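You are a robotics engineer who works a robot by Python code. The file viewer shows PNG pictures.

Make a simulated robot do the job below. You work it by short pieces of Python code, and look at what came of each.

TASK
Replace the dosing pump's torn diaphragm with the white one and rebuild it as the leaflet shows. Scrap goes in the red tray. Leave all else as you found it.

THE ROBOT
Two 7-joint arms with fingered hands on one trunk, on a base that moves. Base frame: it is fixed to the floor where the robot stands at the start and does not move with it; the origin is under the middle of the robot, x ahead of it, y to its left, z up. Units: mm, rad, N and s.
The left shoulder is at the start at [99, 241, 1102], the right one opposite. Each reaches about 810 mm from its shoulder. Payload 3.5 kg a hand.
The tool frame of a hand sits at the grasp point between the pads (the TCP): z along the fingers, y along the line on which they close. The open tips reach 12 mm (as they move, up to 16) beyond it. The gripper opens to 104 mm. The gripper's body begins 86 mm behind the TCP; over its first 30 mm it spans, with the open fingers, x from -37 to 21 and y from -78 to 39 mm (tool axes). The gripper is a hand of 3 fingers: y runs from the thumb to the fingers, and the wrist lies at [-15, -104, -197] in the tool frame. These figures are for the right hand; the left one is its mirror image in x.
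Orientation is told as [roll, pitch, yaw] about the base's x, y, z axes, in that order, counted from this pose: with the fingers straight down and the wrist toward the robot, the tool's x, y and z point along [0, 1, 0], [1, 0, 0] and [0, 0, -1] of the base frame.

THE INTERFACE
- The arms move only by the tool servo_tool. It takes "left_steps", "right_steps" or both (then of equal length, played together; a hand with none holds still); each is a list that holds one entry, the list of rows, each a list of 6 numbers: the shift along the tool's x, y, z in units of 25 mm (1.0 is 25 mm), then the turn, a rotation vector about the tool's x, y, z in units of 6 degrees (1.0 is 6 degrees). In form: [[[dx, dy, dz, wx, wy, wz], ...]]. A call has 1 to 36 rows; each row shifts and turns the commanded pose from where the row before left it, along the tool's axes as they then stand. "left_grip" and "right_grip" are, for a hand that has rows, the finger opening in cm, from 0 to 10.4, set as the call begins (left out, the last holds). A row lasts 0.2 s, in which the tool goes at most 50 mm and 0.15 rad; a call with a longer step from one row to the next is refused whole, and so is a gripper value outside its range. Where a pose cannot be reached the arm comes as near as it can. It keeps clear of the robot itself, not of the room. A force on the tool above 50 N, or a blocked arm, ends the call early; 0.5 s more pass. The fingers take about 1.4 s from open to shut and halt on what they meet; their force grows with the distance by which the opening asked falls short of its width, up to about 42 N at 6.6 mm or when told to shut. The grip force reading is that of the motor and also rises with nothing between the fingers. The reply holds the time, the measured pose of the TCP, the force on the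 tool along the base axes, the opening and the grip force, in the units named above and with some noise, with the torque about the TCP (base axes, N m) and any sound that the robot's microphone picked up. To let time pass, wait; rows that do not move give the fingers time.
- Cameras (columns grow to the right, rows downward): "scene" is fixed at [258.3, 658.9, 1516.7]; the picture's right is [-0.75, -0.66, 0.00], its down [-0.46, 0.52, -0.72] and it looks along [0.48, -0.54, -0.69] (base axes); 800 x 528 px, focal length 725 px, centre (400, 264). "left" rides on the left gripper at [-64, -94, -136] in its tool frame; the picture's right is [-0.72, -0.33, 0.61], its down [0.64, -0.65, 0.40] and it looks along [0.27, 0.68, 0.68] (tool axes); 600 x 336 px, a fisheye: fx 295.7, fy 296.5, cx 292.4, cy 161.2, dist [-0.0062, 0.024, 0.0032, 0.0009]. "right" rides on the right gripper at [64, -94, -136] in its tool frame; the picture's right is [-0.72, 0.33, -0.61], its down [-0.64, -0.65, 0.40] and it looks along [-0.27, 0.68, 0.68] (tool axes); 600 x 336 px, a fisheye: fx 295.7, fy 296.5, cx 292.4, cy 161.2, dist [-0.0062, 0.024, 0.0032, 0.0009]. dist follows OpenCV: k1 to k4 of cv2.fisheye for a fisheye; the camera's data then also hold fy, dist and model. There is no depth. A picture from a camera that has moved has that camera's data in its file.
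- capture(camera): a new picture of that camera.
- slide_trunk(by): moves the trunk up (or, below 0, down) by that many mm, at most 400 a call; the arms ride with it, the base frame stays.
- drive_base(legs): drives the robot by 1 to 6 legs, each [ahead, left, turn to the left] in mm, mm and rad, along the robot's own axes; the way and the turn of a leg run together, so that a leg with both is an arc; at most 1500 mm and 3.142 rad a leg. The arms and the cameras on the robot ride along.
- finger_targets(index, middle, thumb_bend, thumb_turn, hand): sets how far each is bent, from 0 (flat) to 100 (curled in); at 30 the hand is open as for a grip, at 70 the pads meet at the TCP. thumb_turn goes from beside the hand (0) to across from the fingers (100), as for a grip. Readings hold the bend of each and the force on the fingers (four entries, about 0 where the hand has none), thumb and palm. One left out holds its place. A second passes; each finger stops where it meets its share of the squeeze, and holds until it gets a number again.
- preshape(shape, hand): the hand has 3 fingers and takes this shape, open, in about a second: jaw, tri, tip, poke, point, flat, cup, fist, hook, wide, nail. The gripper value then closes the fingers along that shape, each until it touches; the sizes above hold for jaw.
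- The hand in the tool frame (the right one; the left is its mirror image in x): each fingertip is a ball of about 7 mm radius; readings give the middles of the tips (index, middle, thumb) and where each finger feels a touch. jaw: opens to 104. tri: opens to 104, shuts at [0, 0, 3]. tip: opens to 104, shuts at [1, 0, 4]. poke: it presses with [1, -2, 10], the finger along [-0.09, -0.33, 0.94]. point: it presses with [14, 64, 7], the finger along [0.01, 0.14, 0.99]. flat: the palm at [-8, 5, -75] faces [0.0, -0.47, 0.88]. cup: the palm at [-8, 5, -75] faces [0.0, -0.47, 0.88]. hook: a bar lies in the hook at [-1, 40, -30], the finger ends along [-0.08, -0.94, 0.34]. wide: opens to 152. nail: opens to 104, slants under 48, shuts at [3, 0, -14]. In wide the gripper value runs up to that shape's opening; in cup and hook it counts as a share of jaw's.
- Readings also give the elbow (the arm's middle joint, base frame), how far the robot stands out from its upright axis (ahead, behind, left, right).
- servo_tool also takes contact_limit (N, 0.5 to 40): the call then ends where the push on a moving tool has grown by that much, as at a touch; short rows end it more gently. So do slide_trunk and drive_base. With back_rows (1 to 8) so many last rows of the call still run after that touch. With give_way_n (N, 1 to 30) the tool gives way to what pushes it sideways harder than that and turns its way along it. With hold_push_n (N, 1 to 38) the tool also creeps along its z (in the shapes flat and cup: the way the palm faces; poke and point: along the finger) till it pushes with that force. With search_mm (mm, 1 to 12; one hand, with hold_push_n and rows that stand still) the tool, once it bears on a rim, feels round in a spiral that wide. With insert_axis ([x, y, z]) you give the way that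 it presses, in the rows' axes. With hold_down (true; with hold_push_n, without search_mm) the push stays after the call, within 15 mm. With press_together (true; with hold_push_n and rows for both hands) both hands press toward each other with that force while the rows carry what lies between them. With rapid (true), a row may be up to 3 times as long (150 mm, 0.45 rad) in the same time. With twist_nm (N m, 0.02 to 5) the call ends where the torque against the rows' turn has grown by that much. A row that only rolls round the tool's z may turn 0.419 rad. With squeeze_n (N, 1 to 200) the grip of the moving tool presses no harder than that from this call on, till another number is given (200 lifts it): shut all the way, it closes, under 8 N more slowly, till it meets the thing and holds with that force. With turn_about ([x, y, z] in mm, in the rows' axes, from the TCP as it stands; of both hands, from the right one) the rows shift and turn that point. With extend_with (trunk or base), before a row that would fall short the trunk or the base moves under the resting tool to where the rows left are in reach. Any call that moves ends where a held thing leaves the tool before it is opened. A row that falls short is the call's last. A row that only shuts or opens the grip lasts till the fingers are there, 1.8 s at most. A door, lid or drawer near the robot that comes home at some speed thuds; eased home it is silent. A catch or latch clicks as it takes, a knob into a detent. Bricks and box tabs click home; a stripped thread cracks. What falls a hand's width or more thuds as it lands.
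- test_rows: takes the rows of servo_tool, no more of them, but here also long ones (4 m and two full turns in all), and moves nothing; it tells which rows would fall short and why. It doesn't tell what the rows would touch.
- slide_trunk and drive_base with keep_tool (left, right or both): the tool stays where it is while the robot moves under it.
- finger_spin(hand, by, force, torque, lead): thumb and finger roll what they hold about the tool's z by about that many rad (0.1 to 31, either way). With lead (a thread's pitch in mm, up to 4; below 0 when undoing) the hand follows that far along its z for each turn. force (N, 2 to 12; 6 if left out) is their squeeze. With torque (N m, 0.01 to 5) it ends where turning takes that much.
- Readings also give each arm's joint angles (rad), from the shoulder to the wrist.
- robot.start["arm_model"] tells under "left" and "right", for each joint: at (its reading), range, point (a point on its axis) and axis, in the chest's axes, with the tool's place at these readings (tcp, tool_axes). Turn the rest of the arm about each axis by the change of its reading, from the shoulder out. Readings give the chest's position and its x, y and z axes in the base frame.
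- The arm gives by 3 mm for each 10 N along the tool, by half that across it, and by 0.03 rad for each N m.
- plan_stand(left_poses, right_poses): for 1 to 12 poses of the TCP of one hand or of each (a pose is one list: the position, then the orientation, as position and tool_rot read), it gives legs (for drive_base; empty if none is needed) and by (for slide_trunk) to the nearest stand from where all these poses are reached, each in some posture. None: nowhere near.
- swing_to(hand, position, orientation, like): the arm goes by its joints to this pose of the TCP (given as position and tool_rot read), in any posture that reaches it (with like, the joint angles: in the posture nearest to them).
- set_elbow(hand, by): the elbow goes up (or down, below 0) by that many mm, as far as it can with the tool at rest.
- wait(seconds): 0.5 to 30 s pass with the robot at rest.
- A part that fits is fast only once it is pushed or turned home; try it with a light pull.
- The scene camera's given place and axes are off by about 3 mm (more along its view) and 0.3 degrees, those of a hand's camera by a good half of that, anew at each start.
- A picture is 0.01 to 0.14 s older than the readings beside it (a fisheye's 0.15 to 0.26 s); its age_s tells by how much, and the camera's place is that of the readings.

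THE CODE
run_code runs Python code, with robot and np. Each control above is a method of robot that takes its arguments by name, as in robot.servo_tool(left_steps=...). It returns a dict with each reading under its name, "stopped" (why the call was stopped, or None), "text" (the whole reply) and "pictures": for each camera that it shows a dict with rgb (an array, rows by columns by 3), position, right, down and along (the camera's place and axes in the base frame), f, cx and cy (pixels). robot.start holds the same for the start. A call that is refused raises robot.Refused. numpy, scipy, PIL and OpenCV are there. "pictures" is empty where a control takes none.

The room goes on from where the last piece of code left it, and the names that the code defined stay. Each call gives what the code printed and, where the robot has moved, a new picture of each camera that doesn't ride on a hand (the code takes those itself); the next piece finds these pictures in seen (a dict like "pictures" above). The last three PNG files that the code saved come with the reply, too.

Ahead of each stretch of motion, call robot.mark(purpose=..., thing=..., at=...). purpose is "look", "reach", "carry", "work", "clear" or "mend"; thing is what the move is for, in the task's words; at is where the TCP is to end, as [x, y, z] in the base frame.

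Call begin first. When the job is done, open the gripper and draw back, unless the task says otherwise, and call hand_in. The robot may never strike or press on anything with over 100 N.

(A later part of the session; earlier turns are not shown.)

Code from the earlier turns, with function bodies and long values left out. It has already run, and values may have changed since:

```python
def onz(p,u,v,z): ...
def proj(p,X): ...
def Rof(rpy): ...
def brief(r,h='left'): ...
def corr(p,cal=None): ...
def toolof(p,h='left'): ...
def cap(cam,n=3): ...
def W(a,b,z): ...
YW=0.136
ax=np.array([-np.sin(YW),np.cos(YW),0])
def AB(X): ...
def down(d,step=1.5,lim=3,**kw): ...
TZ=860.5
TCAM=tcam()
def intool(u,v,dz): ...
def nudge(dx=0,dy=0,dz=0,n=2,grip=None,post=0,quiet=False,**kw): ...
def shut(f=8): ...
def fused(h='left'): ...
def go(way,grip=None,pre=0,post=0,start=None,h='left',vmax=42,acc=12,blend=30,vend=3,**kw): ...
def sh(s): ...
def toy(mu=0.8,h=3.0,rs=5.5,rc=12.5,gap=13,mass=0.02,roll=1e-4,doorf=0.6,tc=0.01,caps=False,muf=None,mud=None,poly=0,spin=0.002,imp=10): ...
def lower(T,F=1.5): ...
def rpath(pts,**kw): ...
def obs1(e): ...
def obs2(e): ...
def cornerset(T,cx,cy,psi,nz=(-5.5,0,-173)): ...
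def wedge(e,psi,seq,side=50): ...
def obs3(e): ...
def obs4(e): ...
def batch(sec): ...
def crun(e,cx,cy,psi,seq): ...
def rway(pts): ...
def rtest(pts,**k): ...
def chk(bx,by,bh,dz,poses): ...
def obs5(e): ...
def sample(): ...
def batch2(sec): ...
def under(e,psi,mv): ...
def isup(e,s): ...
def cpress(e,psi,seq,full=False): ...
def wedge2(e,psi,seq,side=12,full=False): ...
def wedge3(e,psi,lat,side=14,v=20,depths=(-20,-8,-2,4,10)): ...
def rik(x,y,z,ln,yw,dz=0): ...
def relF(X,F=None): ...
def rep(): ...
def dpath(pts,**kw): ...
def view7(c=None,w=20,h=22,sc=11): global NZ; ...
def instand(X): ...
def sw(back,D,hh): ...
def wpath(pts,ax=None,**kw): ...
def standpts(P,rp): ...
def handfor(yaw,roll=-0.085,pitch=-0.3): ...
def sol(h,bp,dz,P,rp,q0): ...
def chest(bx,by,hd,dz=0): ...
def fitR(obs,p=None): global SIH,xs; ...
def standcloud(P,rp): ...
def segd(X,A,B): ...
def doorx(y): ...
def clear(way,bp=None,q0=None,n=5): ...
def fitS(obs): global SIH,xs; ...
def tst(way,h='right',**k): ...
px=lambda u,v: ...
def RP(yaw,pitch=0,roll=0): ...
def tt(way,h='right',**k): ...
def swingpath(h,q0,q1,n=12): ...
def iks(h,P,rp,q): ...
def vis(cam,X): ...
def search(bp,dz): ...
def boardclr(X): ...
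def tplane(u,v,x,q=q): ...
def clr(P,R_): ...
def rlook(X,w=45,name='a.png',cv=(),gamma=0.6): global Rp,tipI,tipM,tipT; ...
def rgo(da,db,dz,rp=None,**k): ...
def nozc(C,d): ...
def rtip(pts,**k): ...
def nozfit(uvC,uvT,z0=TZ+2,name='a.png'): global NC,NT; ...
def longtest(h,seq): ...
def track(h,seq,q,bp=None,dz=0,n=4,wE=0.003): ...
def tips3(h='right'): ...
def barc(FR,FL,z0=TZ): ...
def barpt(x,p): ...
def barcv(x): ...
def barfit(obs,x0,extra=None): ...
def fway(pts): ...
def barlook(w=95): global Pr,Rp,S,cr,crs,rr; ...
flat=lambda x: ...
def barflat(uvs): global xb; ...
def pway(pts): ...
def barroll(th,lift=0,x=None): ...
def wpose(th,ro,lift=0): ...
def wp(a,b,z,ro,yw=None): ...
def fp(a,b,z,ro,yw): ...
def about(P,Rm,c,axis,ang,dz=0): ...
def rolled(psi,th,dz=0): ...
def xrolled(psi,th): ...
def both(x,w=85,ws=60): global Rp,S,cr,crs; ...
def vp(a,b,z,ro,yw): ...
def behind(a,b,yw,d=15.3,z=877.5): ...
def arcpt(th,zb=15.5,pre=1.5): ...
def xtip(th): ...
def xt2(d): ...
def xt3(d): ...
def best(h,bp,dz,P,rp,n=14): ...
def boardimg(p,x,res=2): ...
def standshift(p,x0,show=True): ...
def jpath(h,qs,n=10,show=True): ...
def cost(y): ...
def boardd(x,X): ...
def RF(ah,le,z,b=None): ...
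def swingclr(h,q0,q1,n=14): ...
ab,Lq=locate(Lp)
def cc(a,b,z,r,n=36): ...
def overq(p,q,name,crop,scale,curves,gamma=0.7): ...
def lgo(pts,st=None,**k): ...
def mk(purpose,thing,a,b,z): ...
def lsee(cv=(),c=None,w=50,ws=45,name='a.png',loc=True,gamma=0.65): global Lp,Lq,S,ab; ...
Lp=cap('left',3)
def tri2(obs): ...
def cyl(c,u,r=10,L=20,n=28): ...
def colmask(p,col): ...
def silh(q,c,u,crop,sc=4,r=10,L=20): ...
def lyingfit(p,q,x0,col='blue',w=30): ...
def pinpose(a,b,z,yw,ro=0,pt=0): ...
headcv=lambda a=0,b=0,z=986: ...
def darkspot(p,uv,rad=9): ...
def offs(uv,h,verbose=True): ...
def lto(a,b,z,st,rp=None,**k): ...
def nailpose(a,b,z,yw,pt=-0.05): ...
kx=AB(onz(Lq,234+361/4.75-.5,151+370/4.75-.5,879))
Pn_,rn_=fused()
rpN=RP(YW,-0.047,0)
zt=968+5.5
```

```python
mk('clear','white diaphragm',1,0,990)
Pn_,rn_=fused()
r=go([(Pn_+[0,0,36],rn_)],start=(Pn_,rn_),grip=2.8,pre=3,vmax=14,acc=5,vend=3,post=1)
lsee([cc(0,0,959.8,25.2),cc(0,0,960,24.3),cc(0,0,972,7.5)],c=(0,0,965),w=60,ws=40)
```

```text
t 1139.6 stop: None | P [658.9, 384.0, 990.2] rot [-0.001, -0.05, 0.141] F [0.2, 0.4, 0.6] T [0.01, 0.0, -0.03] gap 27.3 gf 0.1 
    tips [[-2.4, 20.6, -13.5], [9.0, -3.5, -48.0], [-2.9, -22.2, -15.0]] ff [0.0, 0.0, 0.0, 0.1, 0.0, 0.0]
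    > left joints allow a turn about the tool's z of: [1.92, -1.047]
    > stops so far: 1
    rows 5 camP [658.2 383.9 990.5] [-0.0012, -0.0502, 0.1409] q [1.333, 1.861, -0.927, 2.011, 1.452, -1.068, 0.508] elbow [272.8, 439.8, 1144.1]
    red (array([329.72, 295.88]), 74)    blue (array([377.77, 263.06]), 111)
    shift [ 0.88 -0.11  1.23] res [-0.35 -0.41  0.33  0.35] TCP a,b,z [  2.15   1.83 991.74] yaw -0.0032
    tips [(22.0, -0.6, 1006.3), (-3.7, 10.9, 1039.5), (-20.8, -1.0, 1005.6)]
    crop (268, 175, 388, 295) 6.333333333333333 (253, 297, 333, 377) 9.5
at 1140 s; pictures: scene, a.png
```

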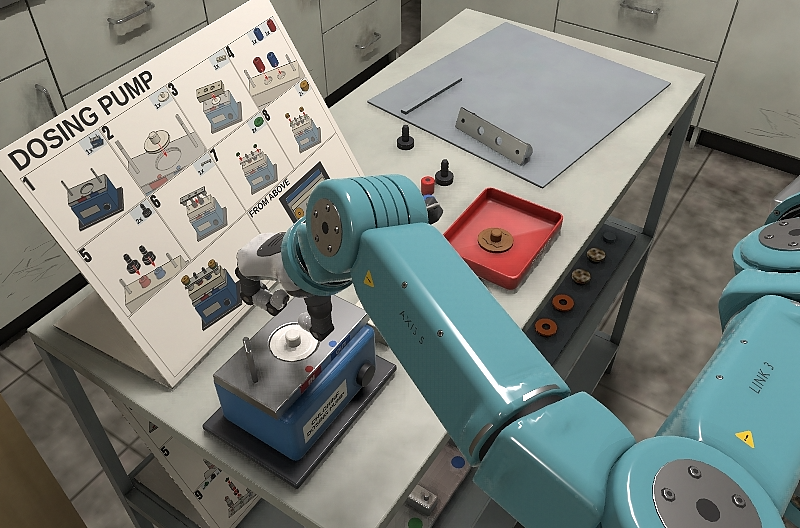

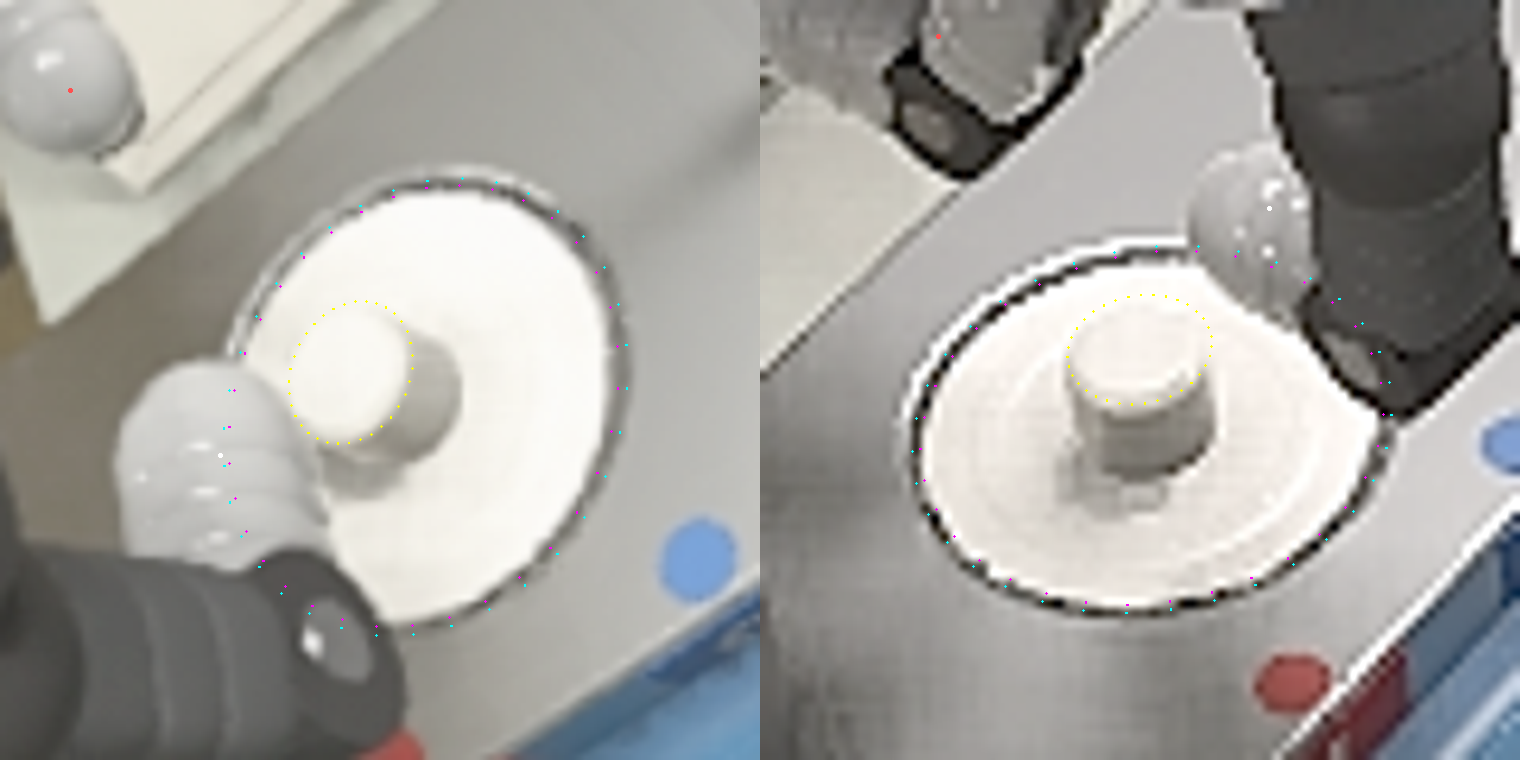

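```python
mk('reach','pump head',-5.5,-184.5,880)
Pn_,rn_=fused()
r=go([(W(2,2,1036),rn_),(W(-5.5,-184.5,1030),RP(YW)),(W(-5.5,-184.5,965),RP(YW))],start=(Pn_,rn_),vmax=36,acc=8,blend=[22,45],vend=3)
if not r['stopped']:
    r=brief(robot.preshape(shape='jaw',hand='left'))
    hcv=lambda a,b,z,yw=0:[np.array([W(a+x*np.cos(yw)-y*np.sin(yw),b+x*np.sin(yw)+y*np.cos(yw),z) for x,y in pts]) for pts in ([(28*i+(28*k-28*i)*t,70*j+(70*l-70*j)*t) for i,j,k,l in ((1,1,1,-1),(1,-1,-1,-1),(-1,-1,-1,1),(-1,1,1,1)) for t in np.linspace(0,1,30)],[(rr_*np.cos(t),y0+rr_*np.sin(t)) for y0,rr_ in ((58,4),(-58,4),(19,10.7),(-19,10.7)) for t in np.linspace(0,2*np.pi,22)])]
    lsee(hcv(-5.3,-183.8,886.5),c=(-5,-190,886),w=100,ws=70,loc=False)
```

```text
t 1142.6 stop: None | P [679.5, 200.1, 966.4] rot [0.001, 0.0, 0.145] F [0.4, -0.6, -0.1] T [0.01, -0.04, 0.01] gap 27.3 gf 0.0 
    tips [[-2.4, 20.6, -13.5], [9.0, -3.5, -48.0], [-2.9, -22.2, -15.0]] ff [0.1, 0.0, 0.0, 0.1, 0.0, 0.1]
    > left joints allow a turn about the tool's z of: [3.84, -2.094]
    > stops so far: 1
    rows 13 camP [678.8 198.8 967.2] [-0.0003, 0.0006, 0.1443] q [1.297, 1.288, -0.75, 2.281, 1.094, -1.635, 1.075] elbow [420.2, 412.7, 1066.9]
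t 1143.5 stop: None | P [679.5, 200.1, 966.5] rot [0.001, 0.0, 0.145] F [0.0, 0.3, -0.6] T [0.01, -0.02, 0.0] gap 96.3 gf 0.0 
    tips [[-4.9, 56.8, 3.7], [10.8, 55.4, 4.3], [-0.4, -57.3, 2.4]] ff [0.0, 0.0, 0.1, 0.0, 0.0, 0.0]
    > stops so far: 1
cam TCP [  -4.9 -184.2  967.3] fused (-4.8, -184.3, 966.7)
    tips [(51.9, -189.1, 963.6), (50.5, -173.4, 963.0), (-62.2, -184.6, 964.9)]
    crop (265, 143, 465, 343) 3.8 (332, 211, 472, 351) 5.428571428571429
at 1144 s; pictures: scene, a.png
```

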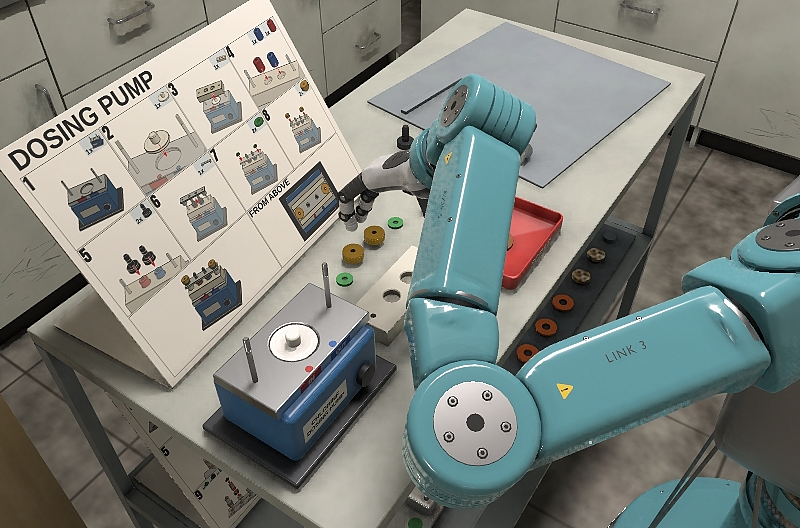

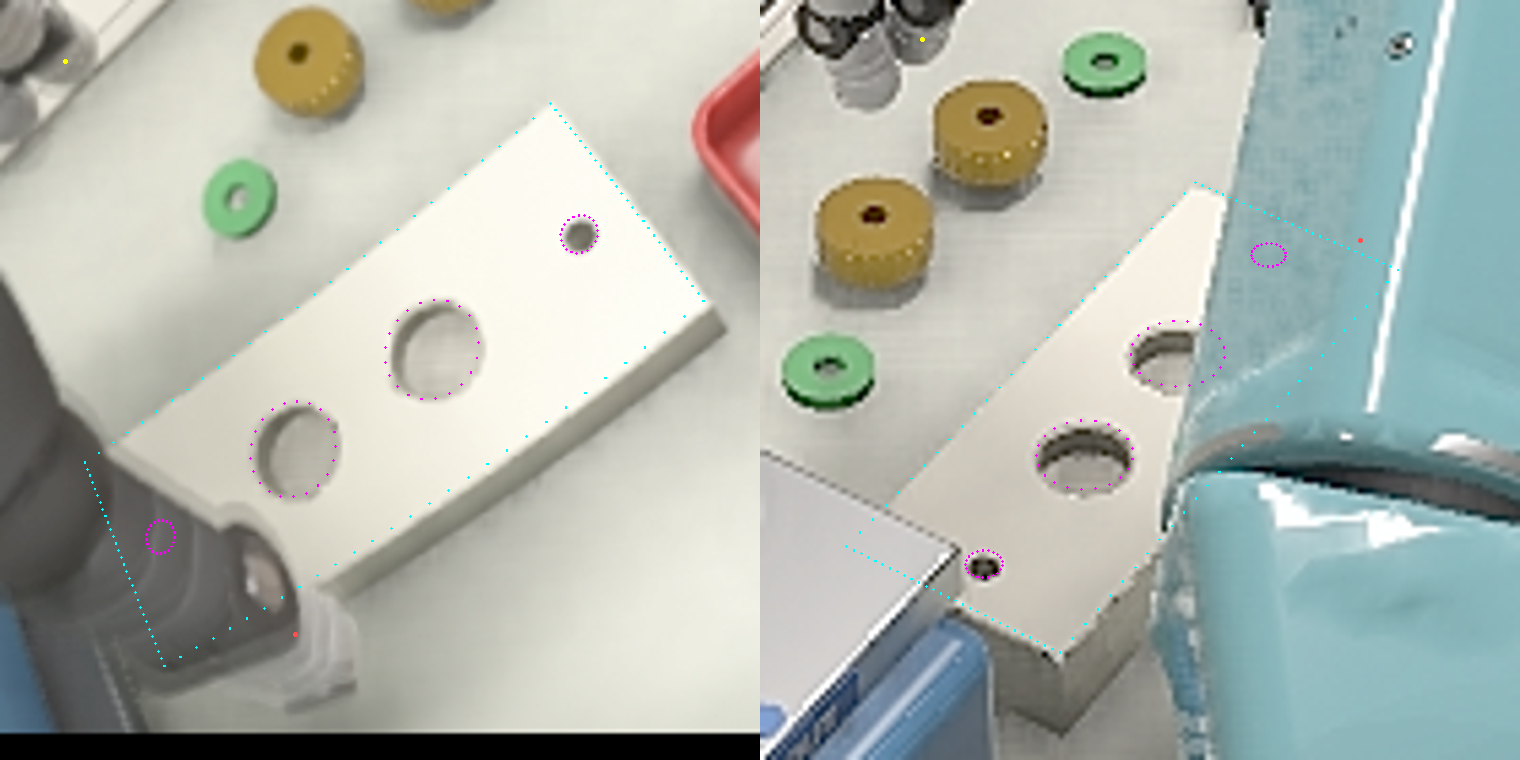

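```python
r=lgo([(-5.6,-184.8,881,0)],st=ab,grip=7.4,vmax=22,acc=7,vend=2)
if not r['stopped']:
    shut(24);r=nudge(n=1,post=2)
    lsee(hcv(-5.6,-183.7,885.7),c=(-5,-190,886),w=110,ws=70,loc=False)
```

```text
t 1146.1 stop: None | P [679.0, 199.8, 879.1] rot [0.001, 0.0, 0.145] F [-0.5, 0.3, 0.2] T [-0.01, -0.02, 0.02] gap 73.1 gf 0.0 
    tips [[-6.6, 44.0, 3.9], [10.6, 44.3, 4.2], [-0.3, -44.5, 2.8]] ff [0.1, 0.1, 0.0, 0.1, 0.1, 0.0]
    > left joints allow a turn about the tool's z of: [4.014, -1.745]
    > stops so far: 1
    rows 8 camP [679.  198.6 878.6] [-0.0019, 0.0026, 0.1447] q [1.066, 1.333, -0.855, 2.309, 0.862, -1.412, 1.171] elbow [402.9, 421.0, 1051.8]
t 1147.4 stop: None | P [678.7, 199.8, 879.1] rot [0.001, 0.0, 0.145] F [-0.9, -0.1, -1.1] T [0.01, 0.01, -0.02] gap 52.1 gf 24.0 
    tips [[-5.9, 32.8, 4.6], [10.5, 34.3, 4.5], [1.2, -34.4, 2.7]] ff [11.6, 5.6, 0.0, 0.1, 17.8, 0.1]
    > left_mean force: [-0.17, -0.2, -0.08]
    > left_touch: [[-6.3, 29.4, 4.2], [10.4, 28.9, 4.2], [-0.7, -29.4, 2.8]]
    > right_mean force: [-0.1, -0.15, 0.11]
    > left joints allow a turn about the tool's z of: [4.014, -1.745]
    > stops so far: 1
t 1148.2 stop: None | P [678.8, 199.7, 879.3] rot [0.001, -0.001, 0.144] F [-1.0, 0.8, -0.4] T [-0.04, 0.02, -0.04] gap 48.1 gf 24.0 
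    tips [[-5.9, 32.8, 4.6], [10.5, 32.6, 3.7], [1.2, -34.4, 2.7]] ff [15.1, 8.3, 0.0, 0.1, 24.0, 0.0]
    > left_mean force: [-0.67, -0.25, 0.18]
    > left_touch: [[-6.6, 28.7, 3.7], [10.6, 29.5, 4.0], [0.1, -29.5, 2.8]]
    > right_mean force: [0.25, -0.16, -0.21]
    > left joints allow a turn about the tool's z of: [4.014, -1.745]
    > stops so far: 1
cam TCP [  -5.  -184.4  878.9] fused (-5.3, -184.5, 878.9)
    tips [(27.8, -190.3, 874.3), (27.6, -173.9, 875.1), (-39.4, -183.2, 876.3)]
    crop (190, 104, 410, 324) 3.4545454545454546 (332, 211, 472, 351) 5.428571428571429
at 1148 s; pictures: scene, a.png
```

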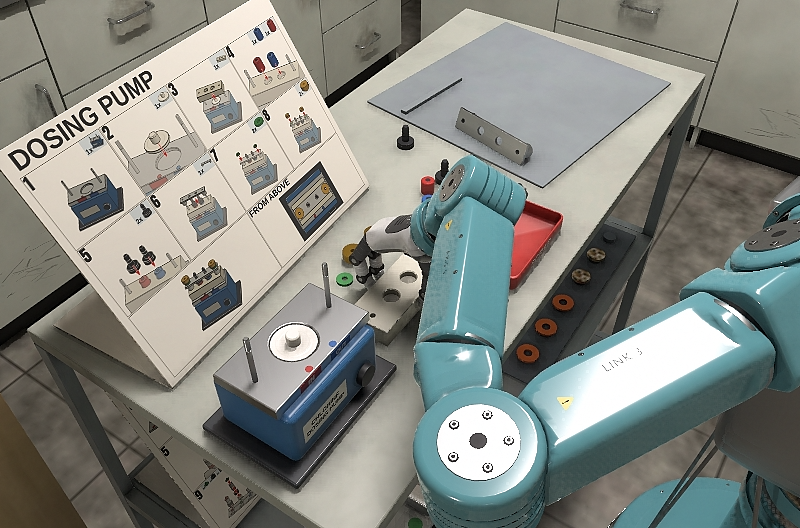

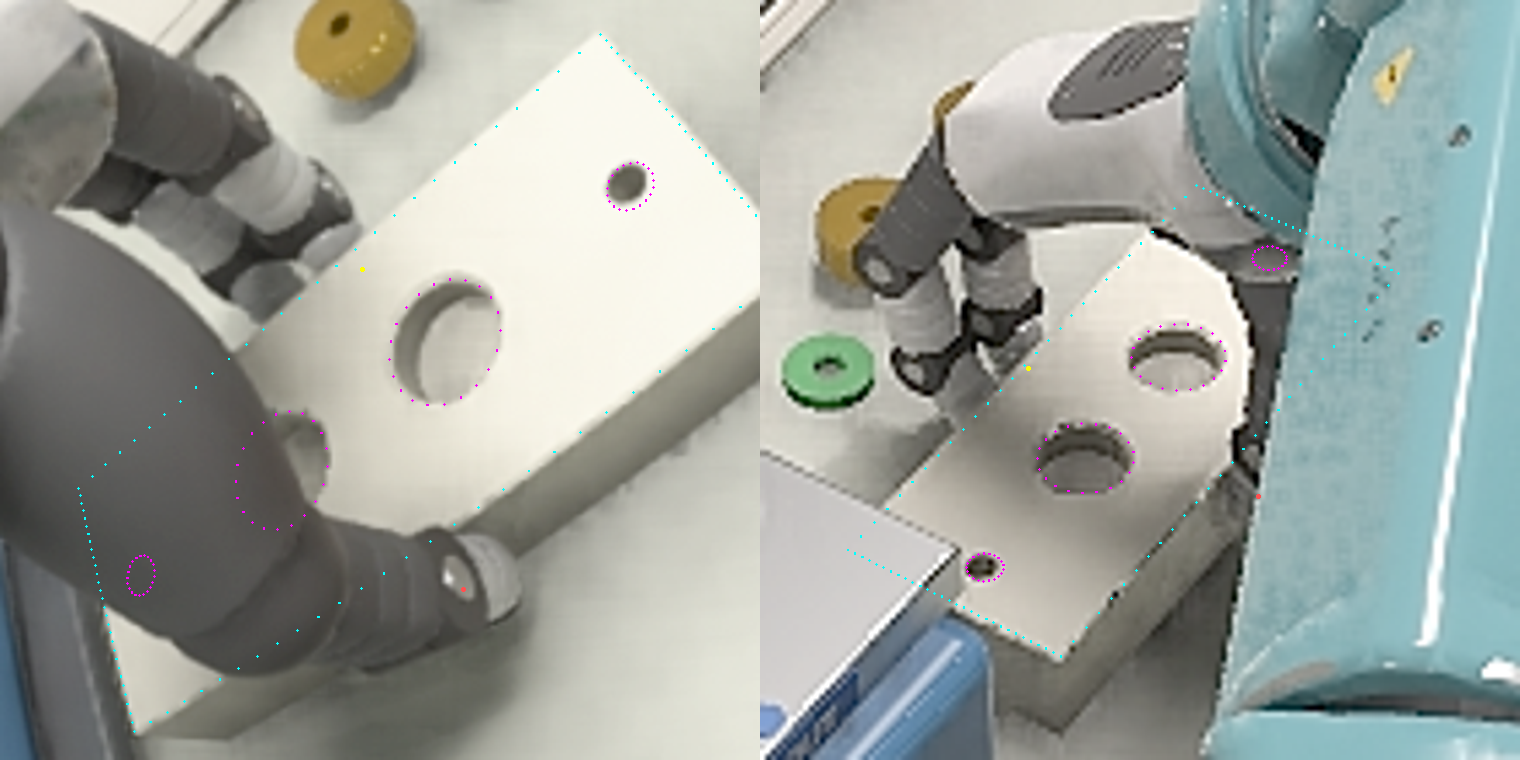

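```python
Sfree=cap('scene',6)
mk('carry','pump head',0,-0.8,979)
r=lgo([(-5.3,-184.5,1056,0),(0.3,-1,1058),(0.3,-1,1046)],vmax=30,acc=5,blend=[35,10],vend=1.5,post=3)
lsee(hcv(0,0,1046+6.5),c=(0,-5,1040),w=120,ws=90)
```

```text
t 1152.7 stop: None | P [658.0, 381.4, 1046.1] rot [-0.001, 0.003, 0.146] F [-0.6, -0.4, -1.7] T [-0.02, 0.01, -0.02] gap 47.8 gf 23.9 
    tips [[-5.9, 32.8, 4.6], [10.5, 32.6, 3.7], [1.2, -34.4, 2.7]] ff [14.9, 8.7, 0.0, 0.0, 23.6, 0.1]
    > left_mean force: [0.19, -0.16, -2.58]
    > left_touch: [[-5.7, 28.4, 3.8], [11.0, 28.5, 4.5], [-0.5, -29.3, 3.4]]
    > right_mean force: [0.0, -0.14, 0.28]
    > left joints allow a turn about the tool's z of: [1.571, -0.873]
    > stops so far: 1
    rows 19 camP [ 657.4  381.1 1046.4] [-0.0022, 0.001, 0.1435] q [1.346, 1.744, -0.679, 1.906, 1.511, -1.381, 0.456] elbow [300.4, 440.2, 1130.8]
    red (array([360.8 , 295.84]), 59)    blue (array([399.75, 269.95]), 62)
    shift [-0.03 -0.46  0.09] res [-0.1  -0.1   0.11  0.09] TCP a,b,z [  -0.06   -1.13 1046.45] yaw -0.0006
    tips [(32.7, -7.1, 1041.8), (32.5, 9.3, 1042.7), (-34.5, 0.1, 1043.8)]
    crop (191, 102, 431, 342) 3.1666666666666665 (197, 191, 377, 371) 4.222222222222222
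at 1153 s; pictures: scene, a.png
```

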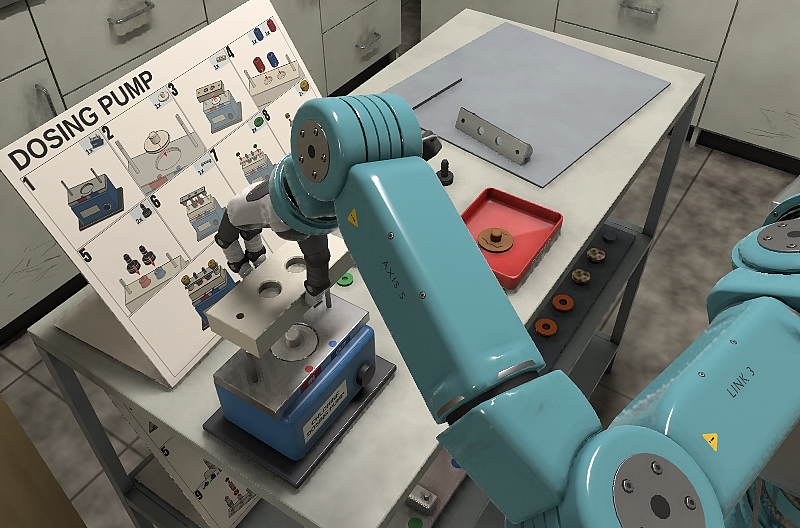

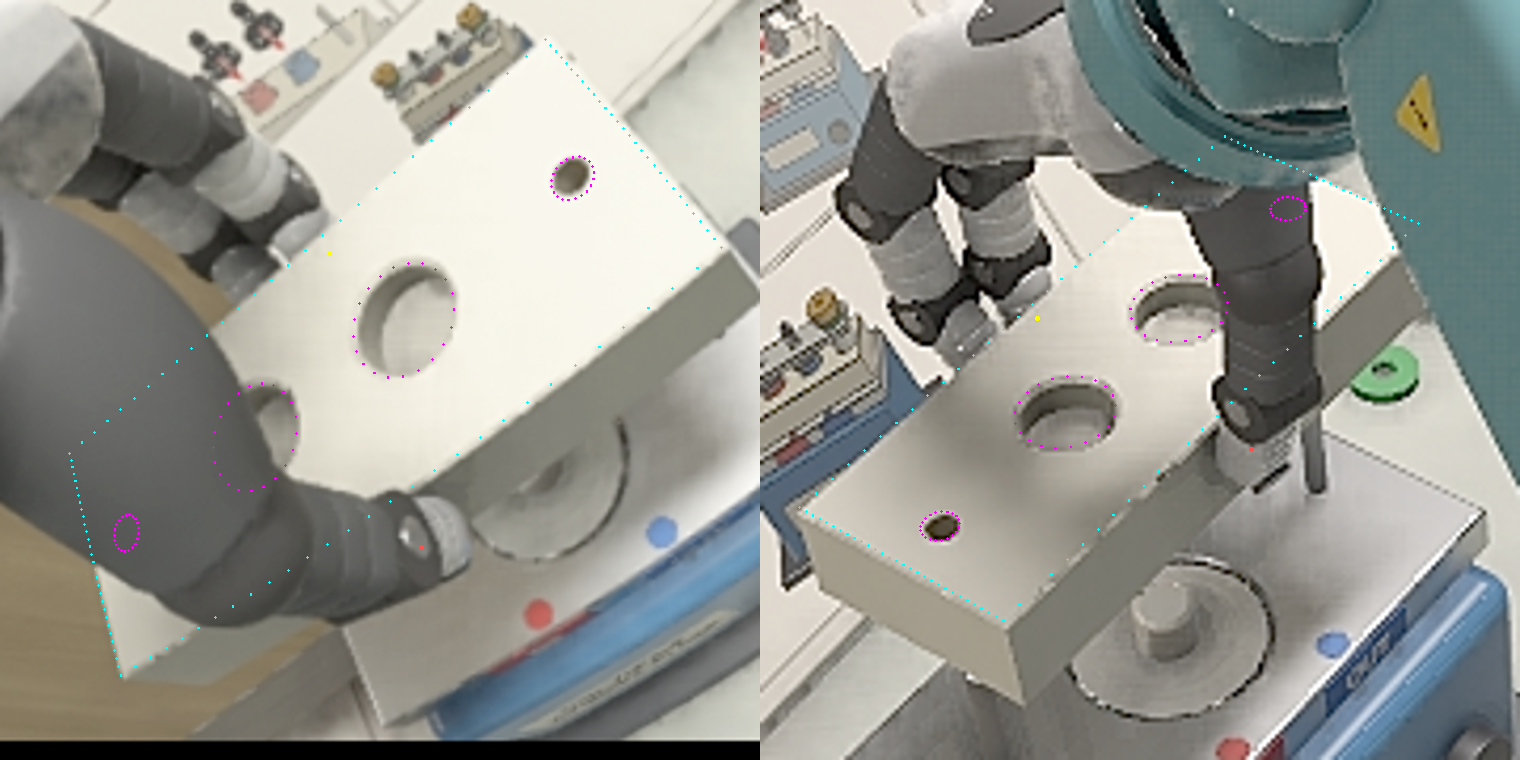

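```python
r=down(12,step=1.5,lim=3.0)
r=nudge(n=1,post=1)
```

```text
t 1154.6 stop: None | P [656.6, 383.2, 1035.4] rot [-0.001, 0.002, 0.146] F [0.4, 0.1, -2.9] T [-0.01, -0.01, 0.01] gap 47.8 gf 23.6 
    tips [[-5.9, 32.8, 4.6], [10.5, 32.6, 3.7], [1.2, -34.4, 2.7]] ff [15.1, 8.7, 0.1, 0.0, 23.7, 0.0]
    > left_touch: [[-6.4, 28.7, 3.5], [10.9, 29.3, 3.5], [-0.1, -28.5, 2.6]]
    > left joints allow a turn about the tool's z of: [1.571, -0.873]
    > stops so far: 1
    camP [ 656.3  381.  1035.6] [-0.0005, 0.0011, 0.1447]
t 1155.1 stop: None | P [656.6, 383.3, 1035.4] rot [-0.001, 0.002, 0.146] F [0.6, 0.0, -1.1] T [-0.01, 0.01, 0.02] gap 47.8 gf 23.4 
    tips [[-5.9, 32.8, 4.6], [10.5, 32.6, 3.7], [1.2, -34.4, 2.7]] ff [15.0, 8.8, 0.0, 0.1, 23.7, 0.0]
    > left_mean force: [-0.11, -0.18, -2.8]
    > left_touch: [[-6.3, 28.4, 3.9], [10.7, 28.4, 3.3], [0.1, -29.4, 2.8]]
    > right_mean force: [-0.4, -0.15, 0.15]
    > left joints allow a turn about the tool's z of: [1.571, -0.873]
    > stops so far: 1
at 1155 s; pictures: scene
```

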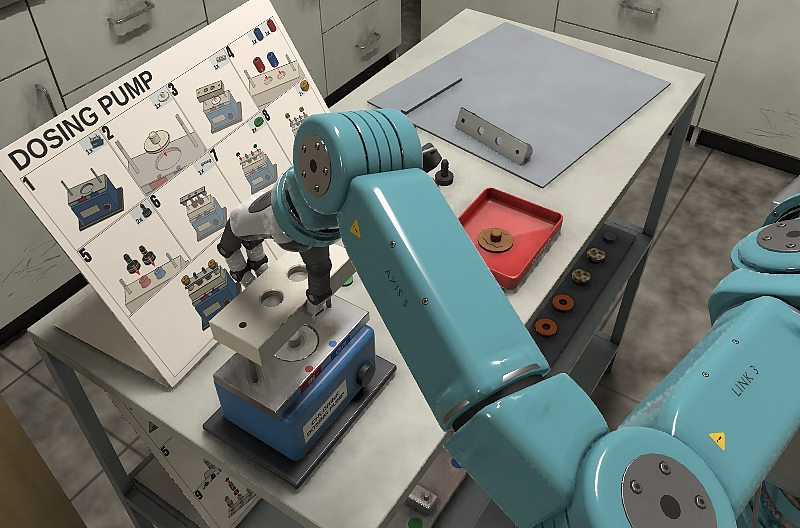

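```python
r=down(50,step=4,lim=4.0)
if not r['stopped']: r=down(10,step=1.25,lim=4.0)
r=nudge(n=1,post=1)
lsee(hcv(0,0,985.5),c=(0,-5,985),w=120,ws=90)
```

```text
t 1158.1 stop: None | P [658.1, 382.4, 984.3] rot [-0.001, 0.002, 0.146] F [0.9, -0.4, -3.2] T [-0.03, 0.01, 0.02] gap 47.7 gf 23.8 
    tips [[-5.9, 32.8, 4.6], [10.5, 32.6, 3.7], [-1.1, -34.1, 2.9]] ff [15.1, 8.9, 0.0, 0.1, 24.0, 0.0]
    > left_touch: [[-5.8, 28.8, 3.4], [10.6, 29.6, 3.8], [-0.9, -28.6, 3.3]]
    > left joints allow a turn about the tool's z of: [1.745, -1.047]
    > stops so far: 1
    camP [657.6 379.9 983.3] [-0.0043, 0.0013, 0.1443]
t 1160.2 stop: stopped in row 8 (left hand): the force on the tool changed by as much as was asked; the commanded pose now lies on the row's line, as far along as the tool got | P [657.6, 381.2, 979.4] rot [-0.001, 0.002, 0.146] F [-0.1, -0.4, -0.1] T [0.0, -0.09, 0.02] gap 47.8 gf 24.2 
    tips [[-5.9, 32.8, 4.6], [10.5, 32.6, 3.7], [-1.1, -34.1, 2.9]] ff [14.8, 9.0, 0.1, 0.0, 24.0, 0.1]
    > left_touch: [[-6.1, 29.8, 4.1], [11.0, 29.2, 3.4], [-0.7, -28.9, 3.2]]
    > left joints allow a turn about the tool's z of: [1.92, -1.047]
    > stops so far: 1
    > stopped in row 8 (left hand): the force on the tool changed by as much as was asked; the commanded pose now lies on the row's line, as far along as the tool got
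    camP [657.4 381.7 979.9] [-0.0016, 0.0003, 0.1452]
t 1160.7 stop: None | P [657.6, 381.2, 979.4] rot [-0.001, 0.002, 0.146] F [0.1, 0.4, -0.4] T [-0.01, -0.05, -0.01] gap 47.8 gf 24.0 
    tips [[-5.9, 32.8, 4.6], [10.5, 32.6, 3.7], [-1.1, -34.1, 2.9]] ff [15.0, 8.9, 0.1, 0.0, 23.9, 0.1]
    > left_mean force: [0.15, 0.36, -1.61]
    > left_touch: [[-6.6, 28.9, 4.4], [10.6, 28.2, 4.0], [-1.1, -29.2, 2.4]]
    > right_mean force: [-0.03, 0.29, -0.16]
    > left joints allow a turn about the tool's z of: [1.92, -1.047]
    > stops so far: 1
    red (array([316.38, 294.79]), 38)    blue (array([364.66, 258.64]), 121)
    shift [ 1.19 -0.14 -1.2 ] res [-0.9  -1.68  0.93  1.5 ] TCP a,b,z [  1.26  -0.35 978.69] yaw 0.0012
    tips [(34.1, -6.2, 974.1), (33.9, 10.2, 975.0), (-32.8, -1.5, 975.8)]
    crop (180, 98, 420, 338) 3.1666666666666665 (204, 231, 384, 411) 4.222222222222222
at 1161 s; pictures: scene, a.png
```

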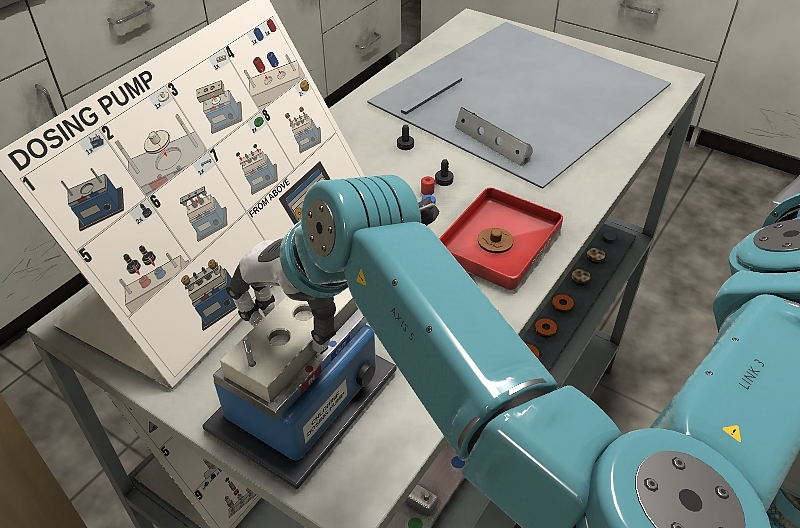

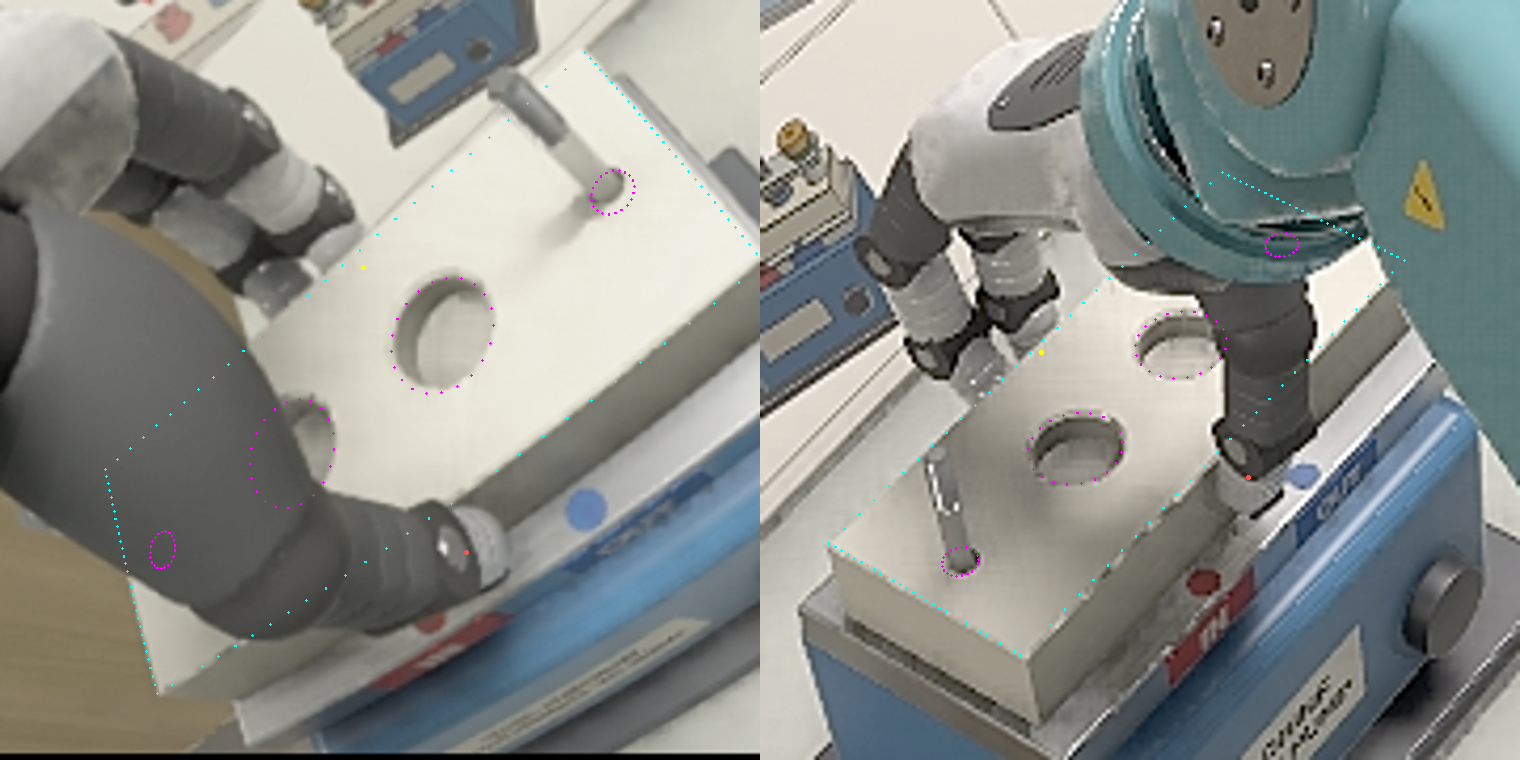

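```python
mk('clear','pump head',0,0,1045)
r=nudge(dz=-0.5,n=1,post=2,grip=7.4,quiet=True)
r=lgo([(0,-1,1050,0),(20,-120,1050),(70,-340,975)],vmax=38,acc=8,blend=[25,60],vend=6)
mk('reach','red valve',83,-386,860)
r=brief(robot.preshape(shape='nail',hand='left'))
r=go([nailpose(81,-388,935,0,-0.06),nailpose(81,-388,905,0,-0.06)],grip=3.2,vmax=16,acc=5,blend=20,vend=2,post=2)
lsee([cc(81,-388,TZ,9.6),cc(81,-388,TZ+20.5,9.6)],c=(81,-388,880),w=70,ws=45,loc=False)
```

```text
t 1165.9 stop: None | P [775.8, 56.6, 974.6] rot [0.001, 0.003, 0.146] F [-0.2, 0.2, -0.1] T [-0.01, -0.01, -0.02] gap 75.5 gf 0.0 
    tips [[-6.2, 43.7, 5.2], [11.1, 43.9, 3.3], [-0.6, -45.7, 3.5]] ff [0.0, 0.1, 0.0, 0.1, 0.0, 0.0]
    > left joints allow a turn about the tool's z of: [2.443, -2.094]
    > stops so far: 1
    rows 16 camP [774.4  57.1 975.2] [0.0001, 0.0028, 0.1446] q [1.534, 0.656, -0.962, 1.862, 0.827, -1.834, 1.115] elbow [558.3, 280.9, 1047.2]
t 1166.8 stop: None | P [775.6, 56.8, 974.8] rot [-0.001, 0.002, 0.146] F [-0.5, 0.1, 0.3] T [0.01, 0.04, -0.01] gap 96.6 gf 0.1 
    tips [[0.3, 58.0, 2.9], [8.8, -2.7, -45.1], [-0.1, -59.0, 1.3]] ff [0.1, 0.1, 0.0, 0.0, 0.1, 0.1]
    > stops so far: 1
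t 1169.7 stop: None | P [795.5, 12.8, 891.4] rot [0.002, -0.062, 0.146] F [-0.1, -0.3, 0.2] T [0.0, -0.03, 0.01] gap 32.0 gf 0.0 
    tips [[-2.0, 23.2, -13.3], [9.1, -3.2, -47.1], [-1.4, -23.6, -15.3]] ff [0.0, 0.0, 0.1, 0.0, 0.1, 0.0]
    > left_mean force: [-0.19, -0.36, -0.17]
    > right_mean force: [-0.16, -0.25, -0.2]
    > left joints allow a turn about the tool's z of: [2.443, -1.92]
    > stops so far: 1
    rows 10 camP [794.8   9.8 890.8] [0.0006, -0.0626, 0.1428] q [1.408, 0.557, -1.108, 1.798, 0.599, -1.674, 1.218] elbow [561.0, 253.2, 1004.6]
cam TCP [  82.6 -387.8  890.8] fused (82.9, -387.1, 890.8)
    tips [(104.9, -389.8, 905.5), (76.5, -378.7, 937.6), (58.1, -389.2, 904.6)]
    crop (242, 160, 382, 300) 5.428571428571429 (383, 135, 473, 225) 8.444444444444445
at 1170 s; pictures: scene, a.png
```

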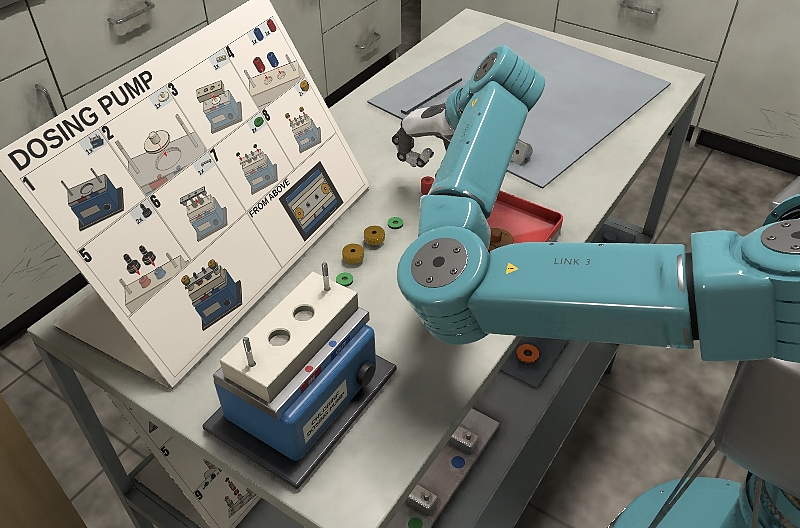

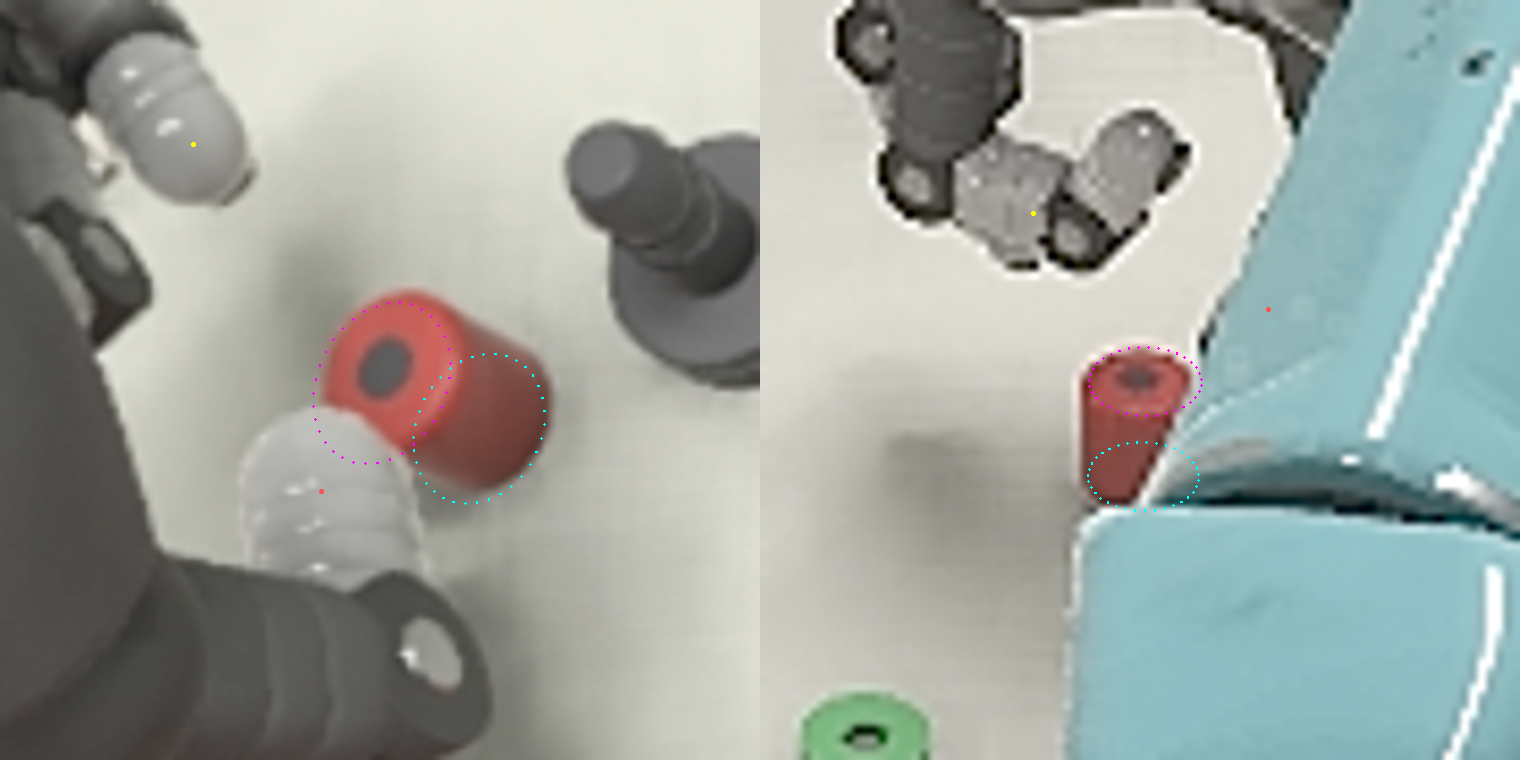

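```python
VT=np.r_[intool(282.4,212.9,19),-19]+[0,0.1,-1.5];print(VT)
def aim(uv,ztop,ref,rp=None,dz=0):
    "goes so that the point seen at uv (height ztop) comes to the tool point ref"
    Pc,rc=toolof(Lp);rp=fused()[1] if rp is None else rp;X=onz(corr(Lp),uv[0],uv[1],ztop);tg=X-Rof(rp)@ref+[0,0,dz];print('   part',AB(X),'move',np.round(np.array(AB(tg))-AB(Pc),1))
    return tg,rp,(Pc,fused()[1])
uv=darkspot(Lp,(242+385/5.4286-.5,160+368/5.4286-.5),7);print(uv)
tg,rp_,st=aim(uv,TZ+20.5,VT)
r=go([(tg,rp_)],start=st,vmax=9,acc=4,vend=2,post=2)
lsee([],c=(81,-388,875),w=55,ws=45,loc=False)
REFV=proj(TCAM,VT)[0] if False else None
uv=darkspot(Lp,(281,212),7);print(uv,intool(*uv,20.5)-VT[:2])
```

```text
[ -1.68   0.09 -20.5 ]
[312.33 227.48]
   part (82.1, -389.2, 881.0) move [  0.7   0.3 -30.3]
t 1171.4 stop: None | P [796.7, 12.8, 861.6] rot [0.002, -0.062, 0.146] F [-0.2, -0.3, 0.3] T [0.0, 0.04, -0.01] gap 32.0 gf 0.1 
    tips [[-2.0, 23.2, -13.3], [9.1, -3.2, -47.1], [-1.4, -23.6, -15.3]] ff [0.0, 0.0, 0.0, 0.0, 0.0, 0.0]
    > left_mean force: [0.5, 0.24, -0.06]
    > right_mean force: [0.24, -0.45, 0.28]
    > left joints allow a turn about the tool's z of: [2.443, -1.92]
    > stops so far: 1
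    rows 6 camP [796.9  11.8 860.7] [-0.0008, -0.0623, 0.145] q [1.353, 0.562, -1.131, 1.78, 0.548, -1.616, 1.23] elbow [555.5, 252.5, 990.5]
cam TCP [  85.  -386.1  860.7] fused (84.7, -386.3, 860.9)
    tips [(107.3, -388.1, 875.4), (78.9, -377.0, 907.5), (60.5, -387.5, 874.5)]
    crop (234, 164, 344, 274) 6.909090909090909 (383, 137, 473, 227) 8.444444444444445
[281.16 213.11] [-0.07 -0.86]
at 1171 s; pictures: scene, a.png
```

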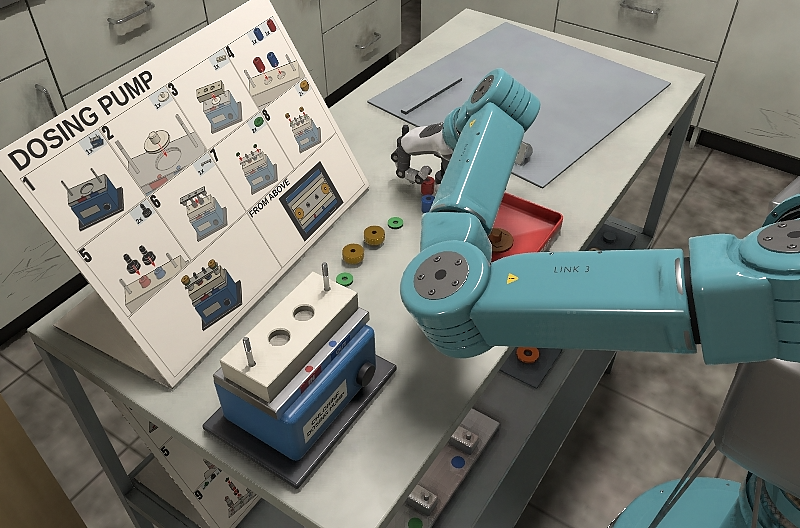

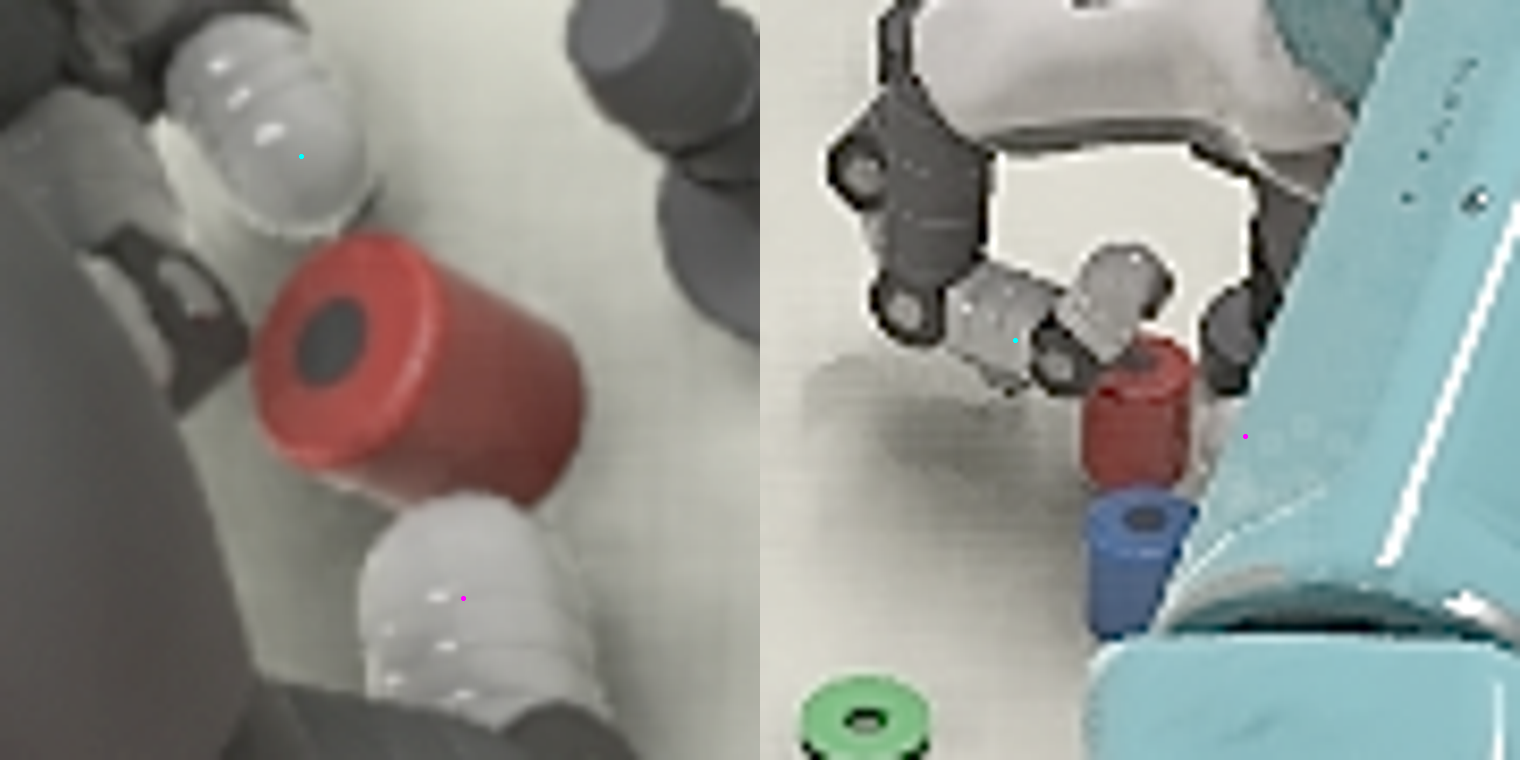

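```python
shut(8);r=nudge(n=1,post=0,quiet=True)
p1=cap('left',2);uvh=darkspot(p1,(281,212),7);print('in hand',uvh)
mk('carry','red valve',1.5,21,979)
Pn_,rn_=fused();rpN=RP(YW,-0.062,0)
r=go([(Pn_+[0,0,60],rn_),(W(15,-125,1036),rpN),(W(1.5,21,1036),rpN),(W(1.5,21,992),rpN)],start=(Pn_,rn_),vmax=36,acc=5,blend=[30,60,22],vend=1.5,post=2)
if not r['stopped']:
    lsee([cc(0,19,985.7,10.7),cc(0,19,992+20.5,9.6),cc(0,19,992,9.6)],c=(0,19,998),w=55,ws=38)
    print(darkspot(Lp,uvh,7))
```

```text
t 1172.8 stop: None | P [796.7, 12.7, 861.7] rot [0.002, -0.062, 0.146] F [0.4, 0.7, -0.1] T [0.0, 0.02, 0.0] gap 15.4 gf 7.9 
    tips [[-2.6, 14.0, -14.8], [8.8, -3.9, -49.3], [-2.7, -16.6, -15.0]] ff [6.5, 0.1, 0.0, 0.0, 6.6, 0.1]
    > left_mean force: [0.19, -0.13, 0.04]
    > left_touch: [[-2.4, 8.7, -12.2], -, [-3.1, -11.0, -14.6]]
    > right_mean force: [-0.03, -0.31, 0.06]
    > left joints allow a turn about the tool's z of: [2.443, -1.92]
    > stops so far: 1
in hand [281.46 211.24]
t 1176.8 stop: stopped in row 15 (left hand): the held thing left the tool; the commanded pose is now the measured one | P [703.5, 235.3, 1023.2] rot [0.005, -0.06, 0.145] F [0.9, 0.1, 0.5] T [-0.01, 0.01, 0.02] gap 0.0 gf 0.1 
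    tips [[-3.9, 4.6, -13.1], [9.2, -3.8, -48.0], [-3.1, -8.7, -15.1]] ff [0.0, 0.0, 0.0, 0.0, 0.0, 0.0]
    > left joints allow a turn about the tool's z of: [3.491, -2.269]
    > heard: thud
    > stops so far: 1
    > stopped in row 15 (left hand): the held thing left the tool; the commanded pose is now the measured one
    rows 24 camP [ 700.8  236.5 1023.7] [0.0, -0.0621, 0.1467] q [1.401, 1.3, -0.675, 2.145, 1.155, -1.662, 0.908] elbow [420.8, 412.9, 1079.9]
at 1177 s; pictures: scene
```

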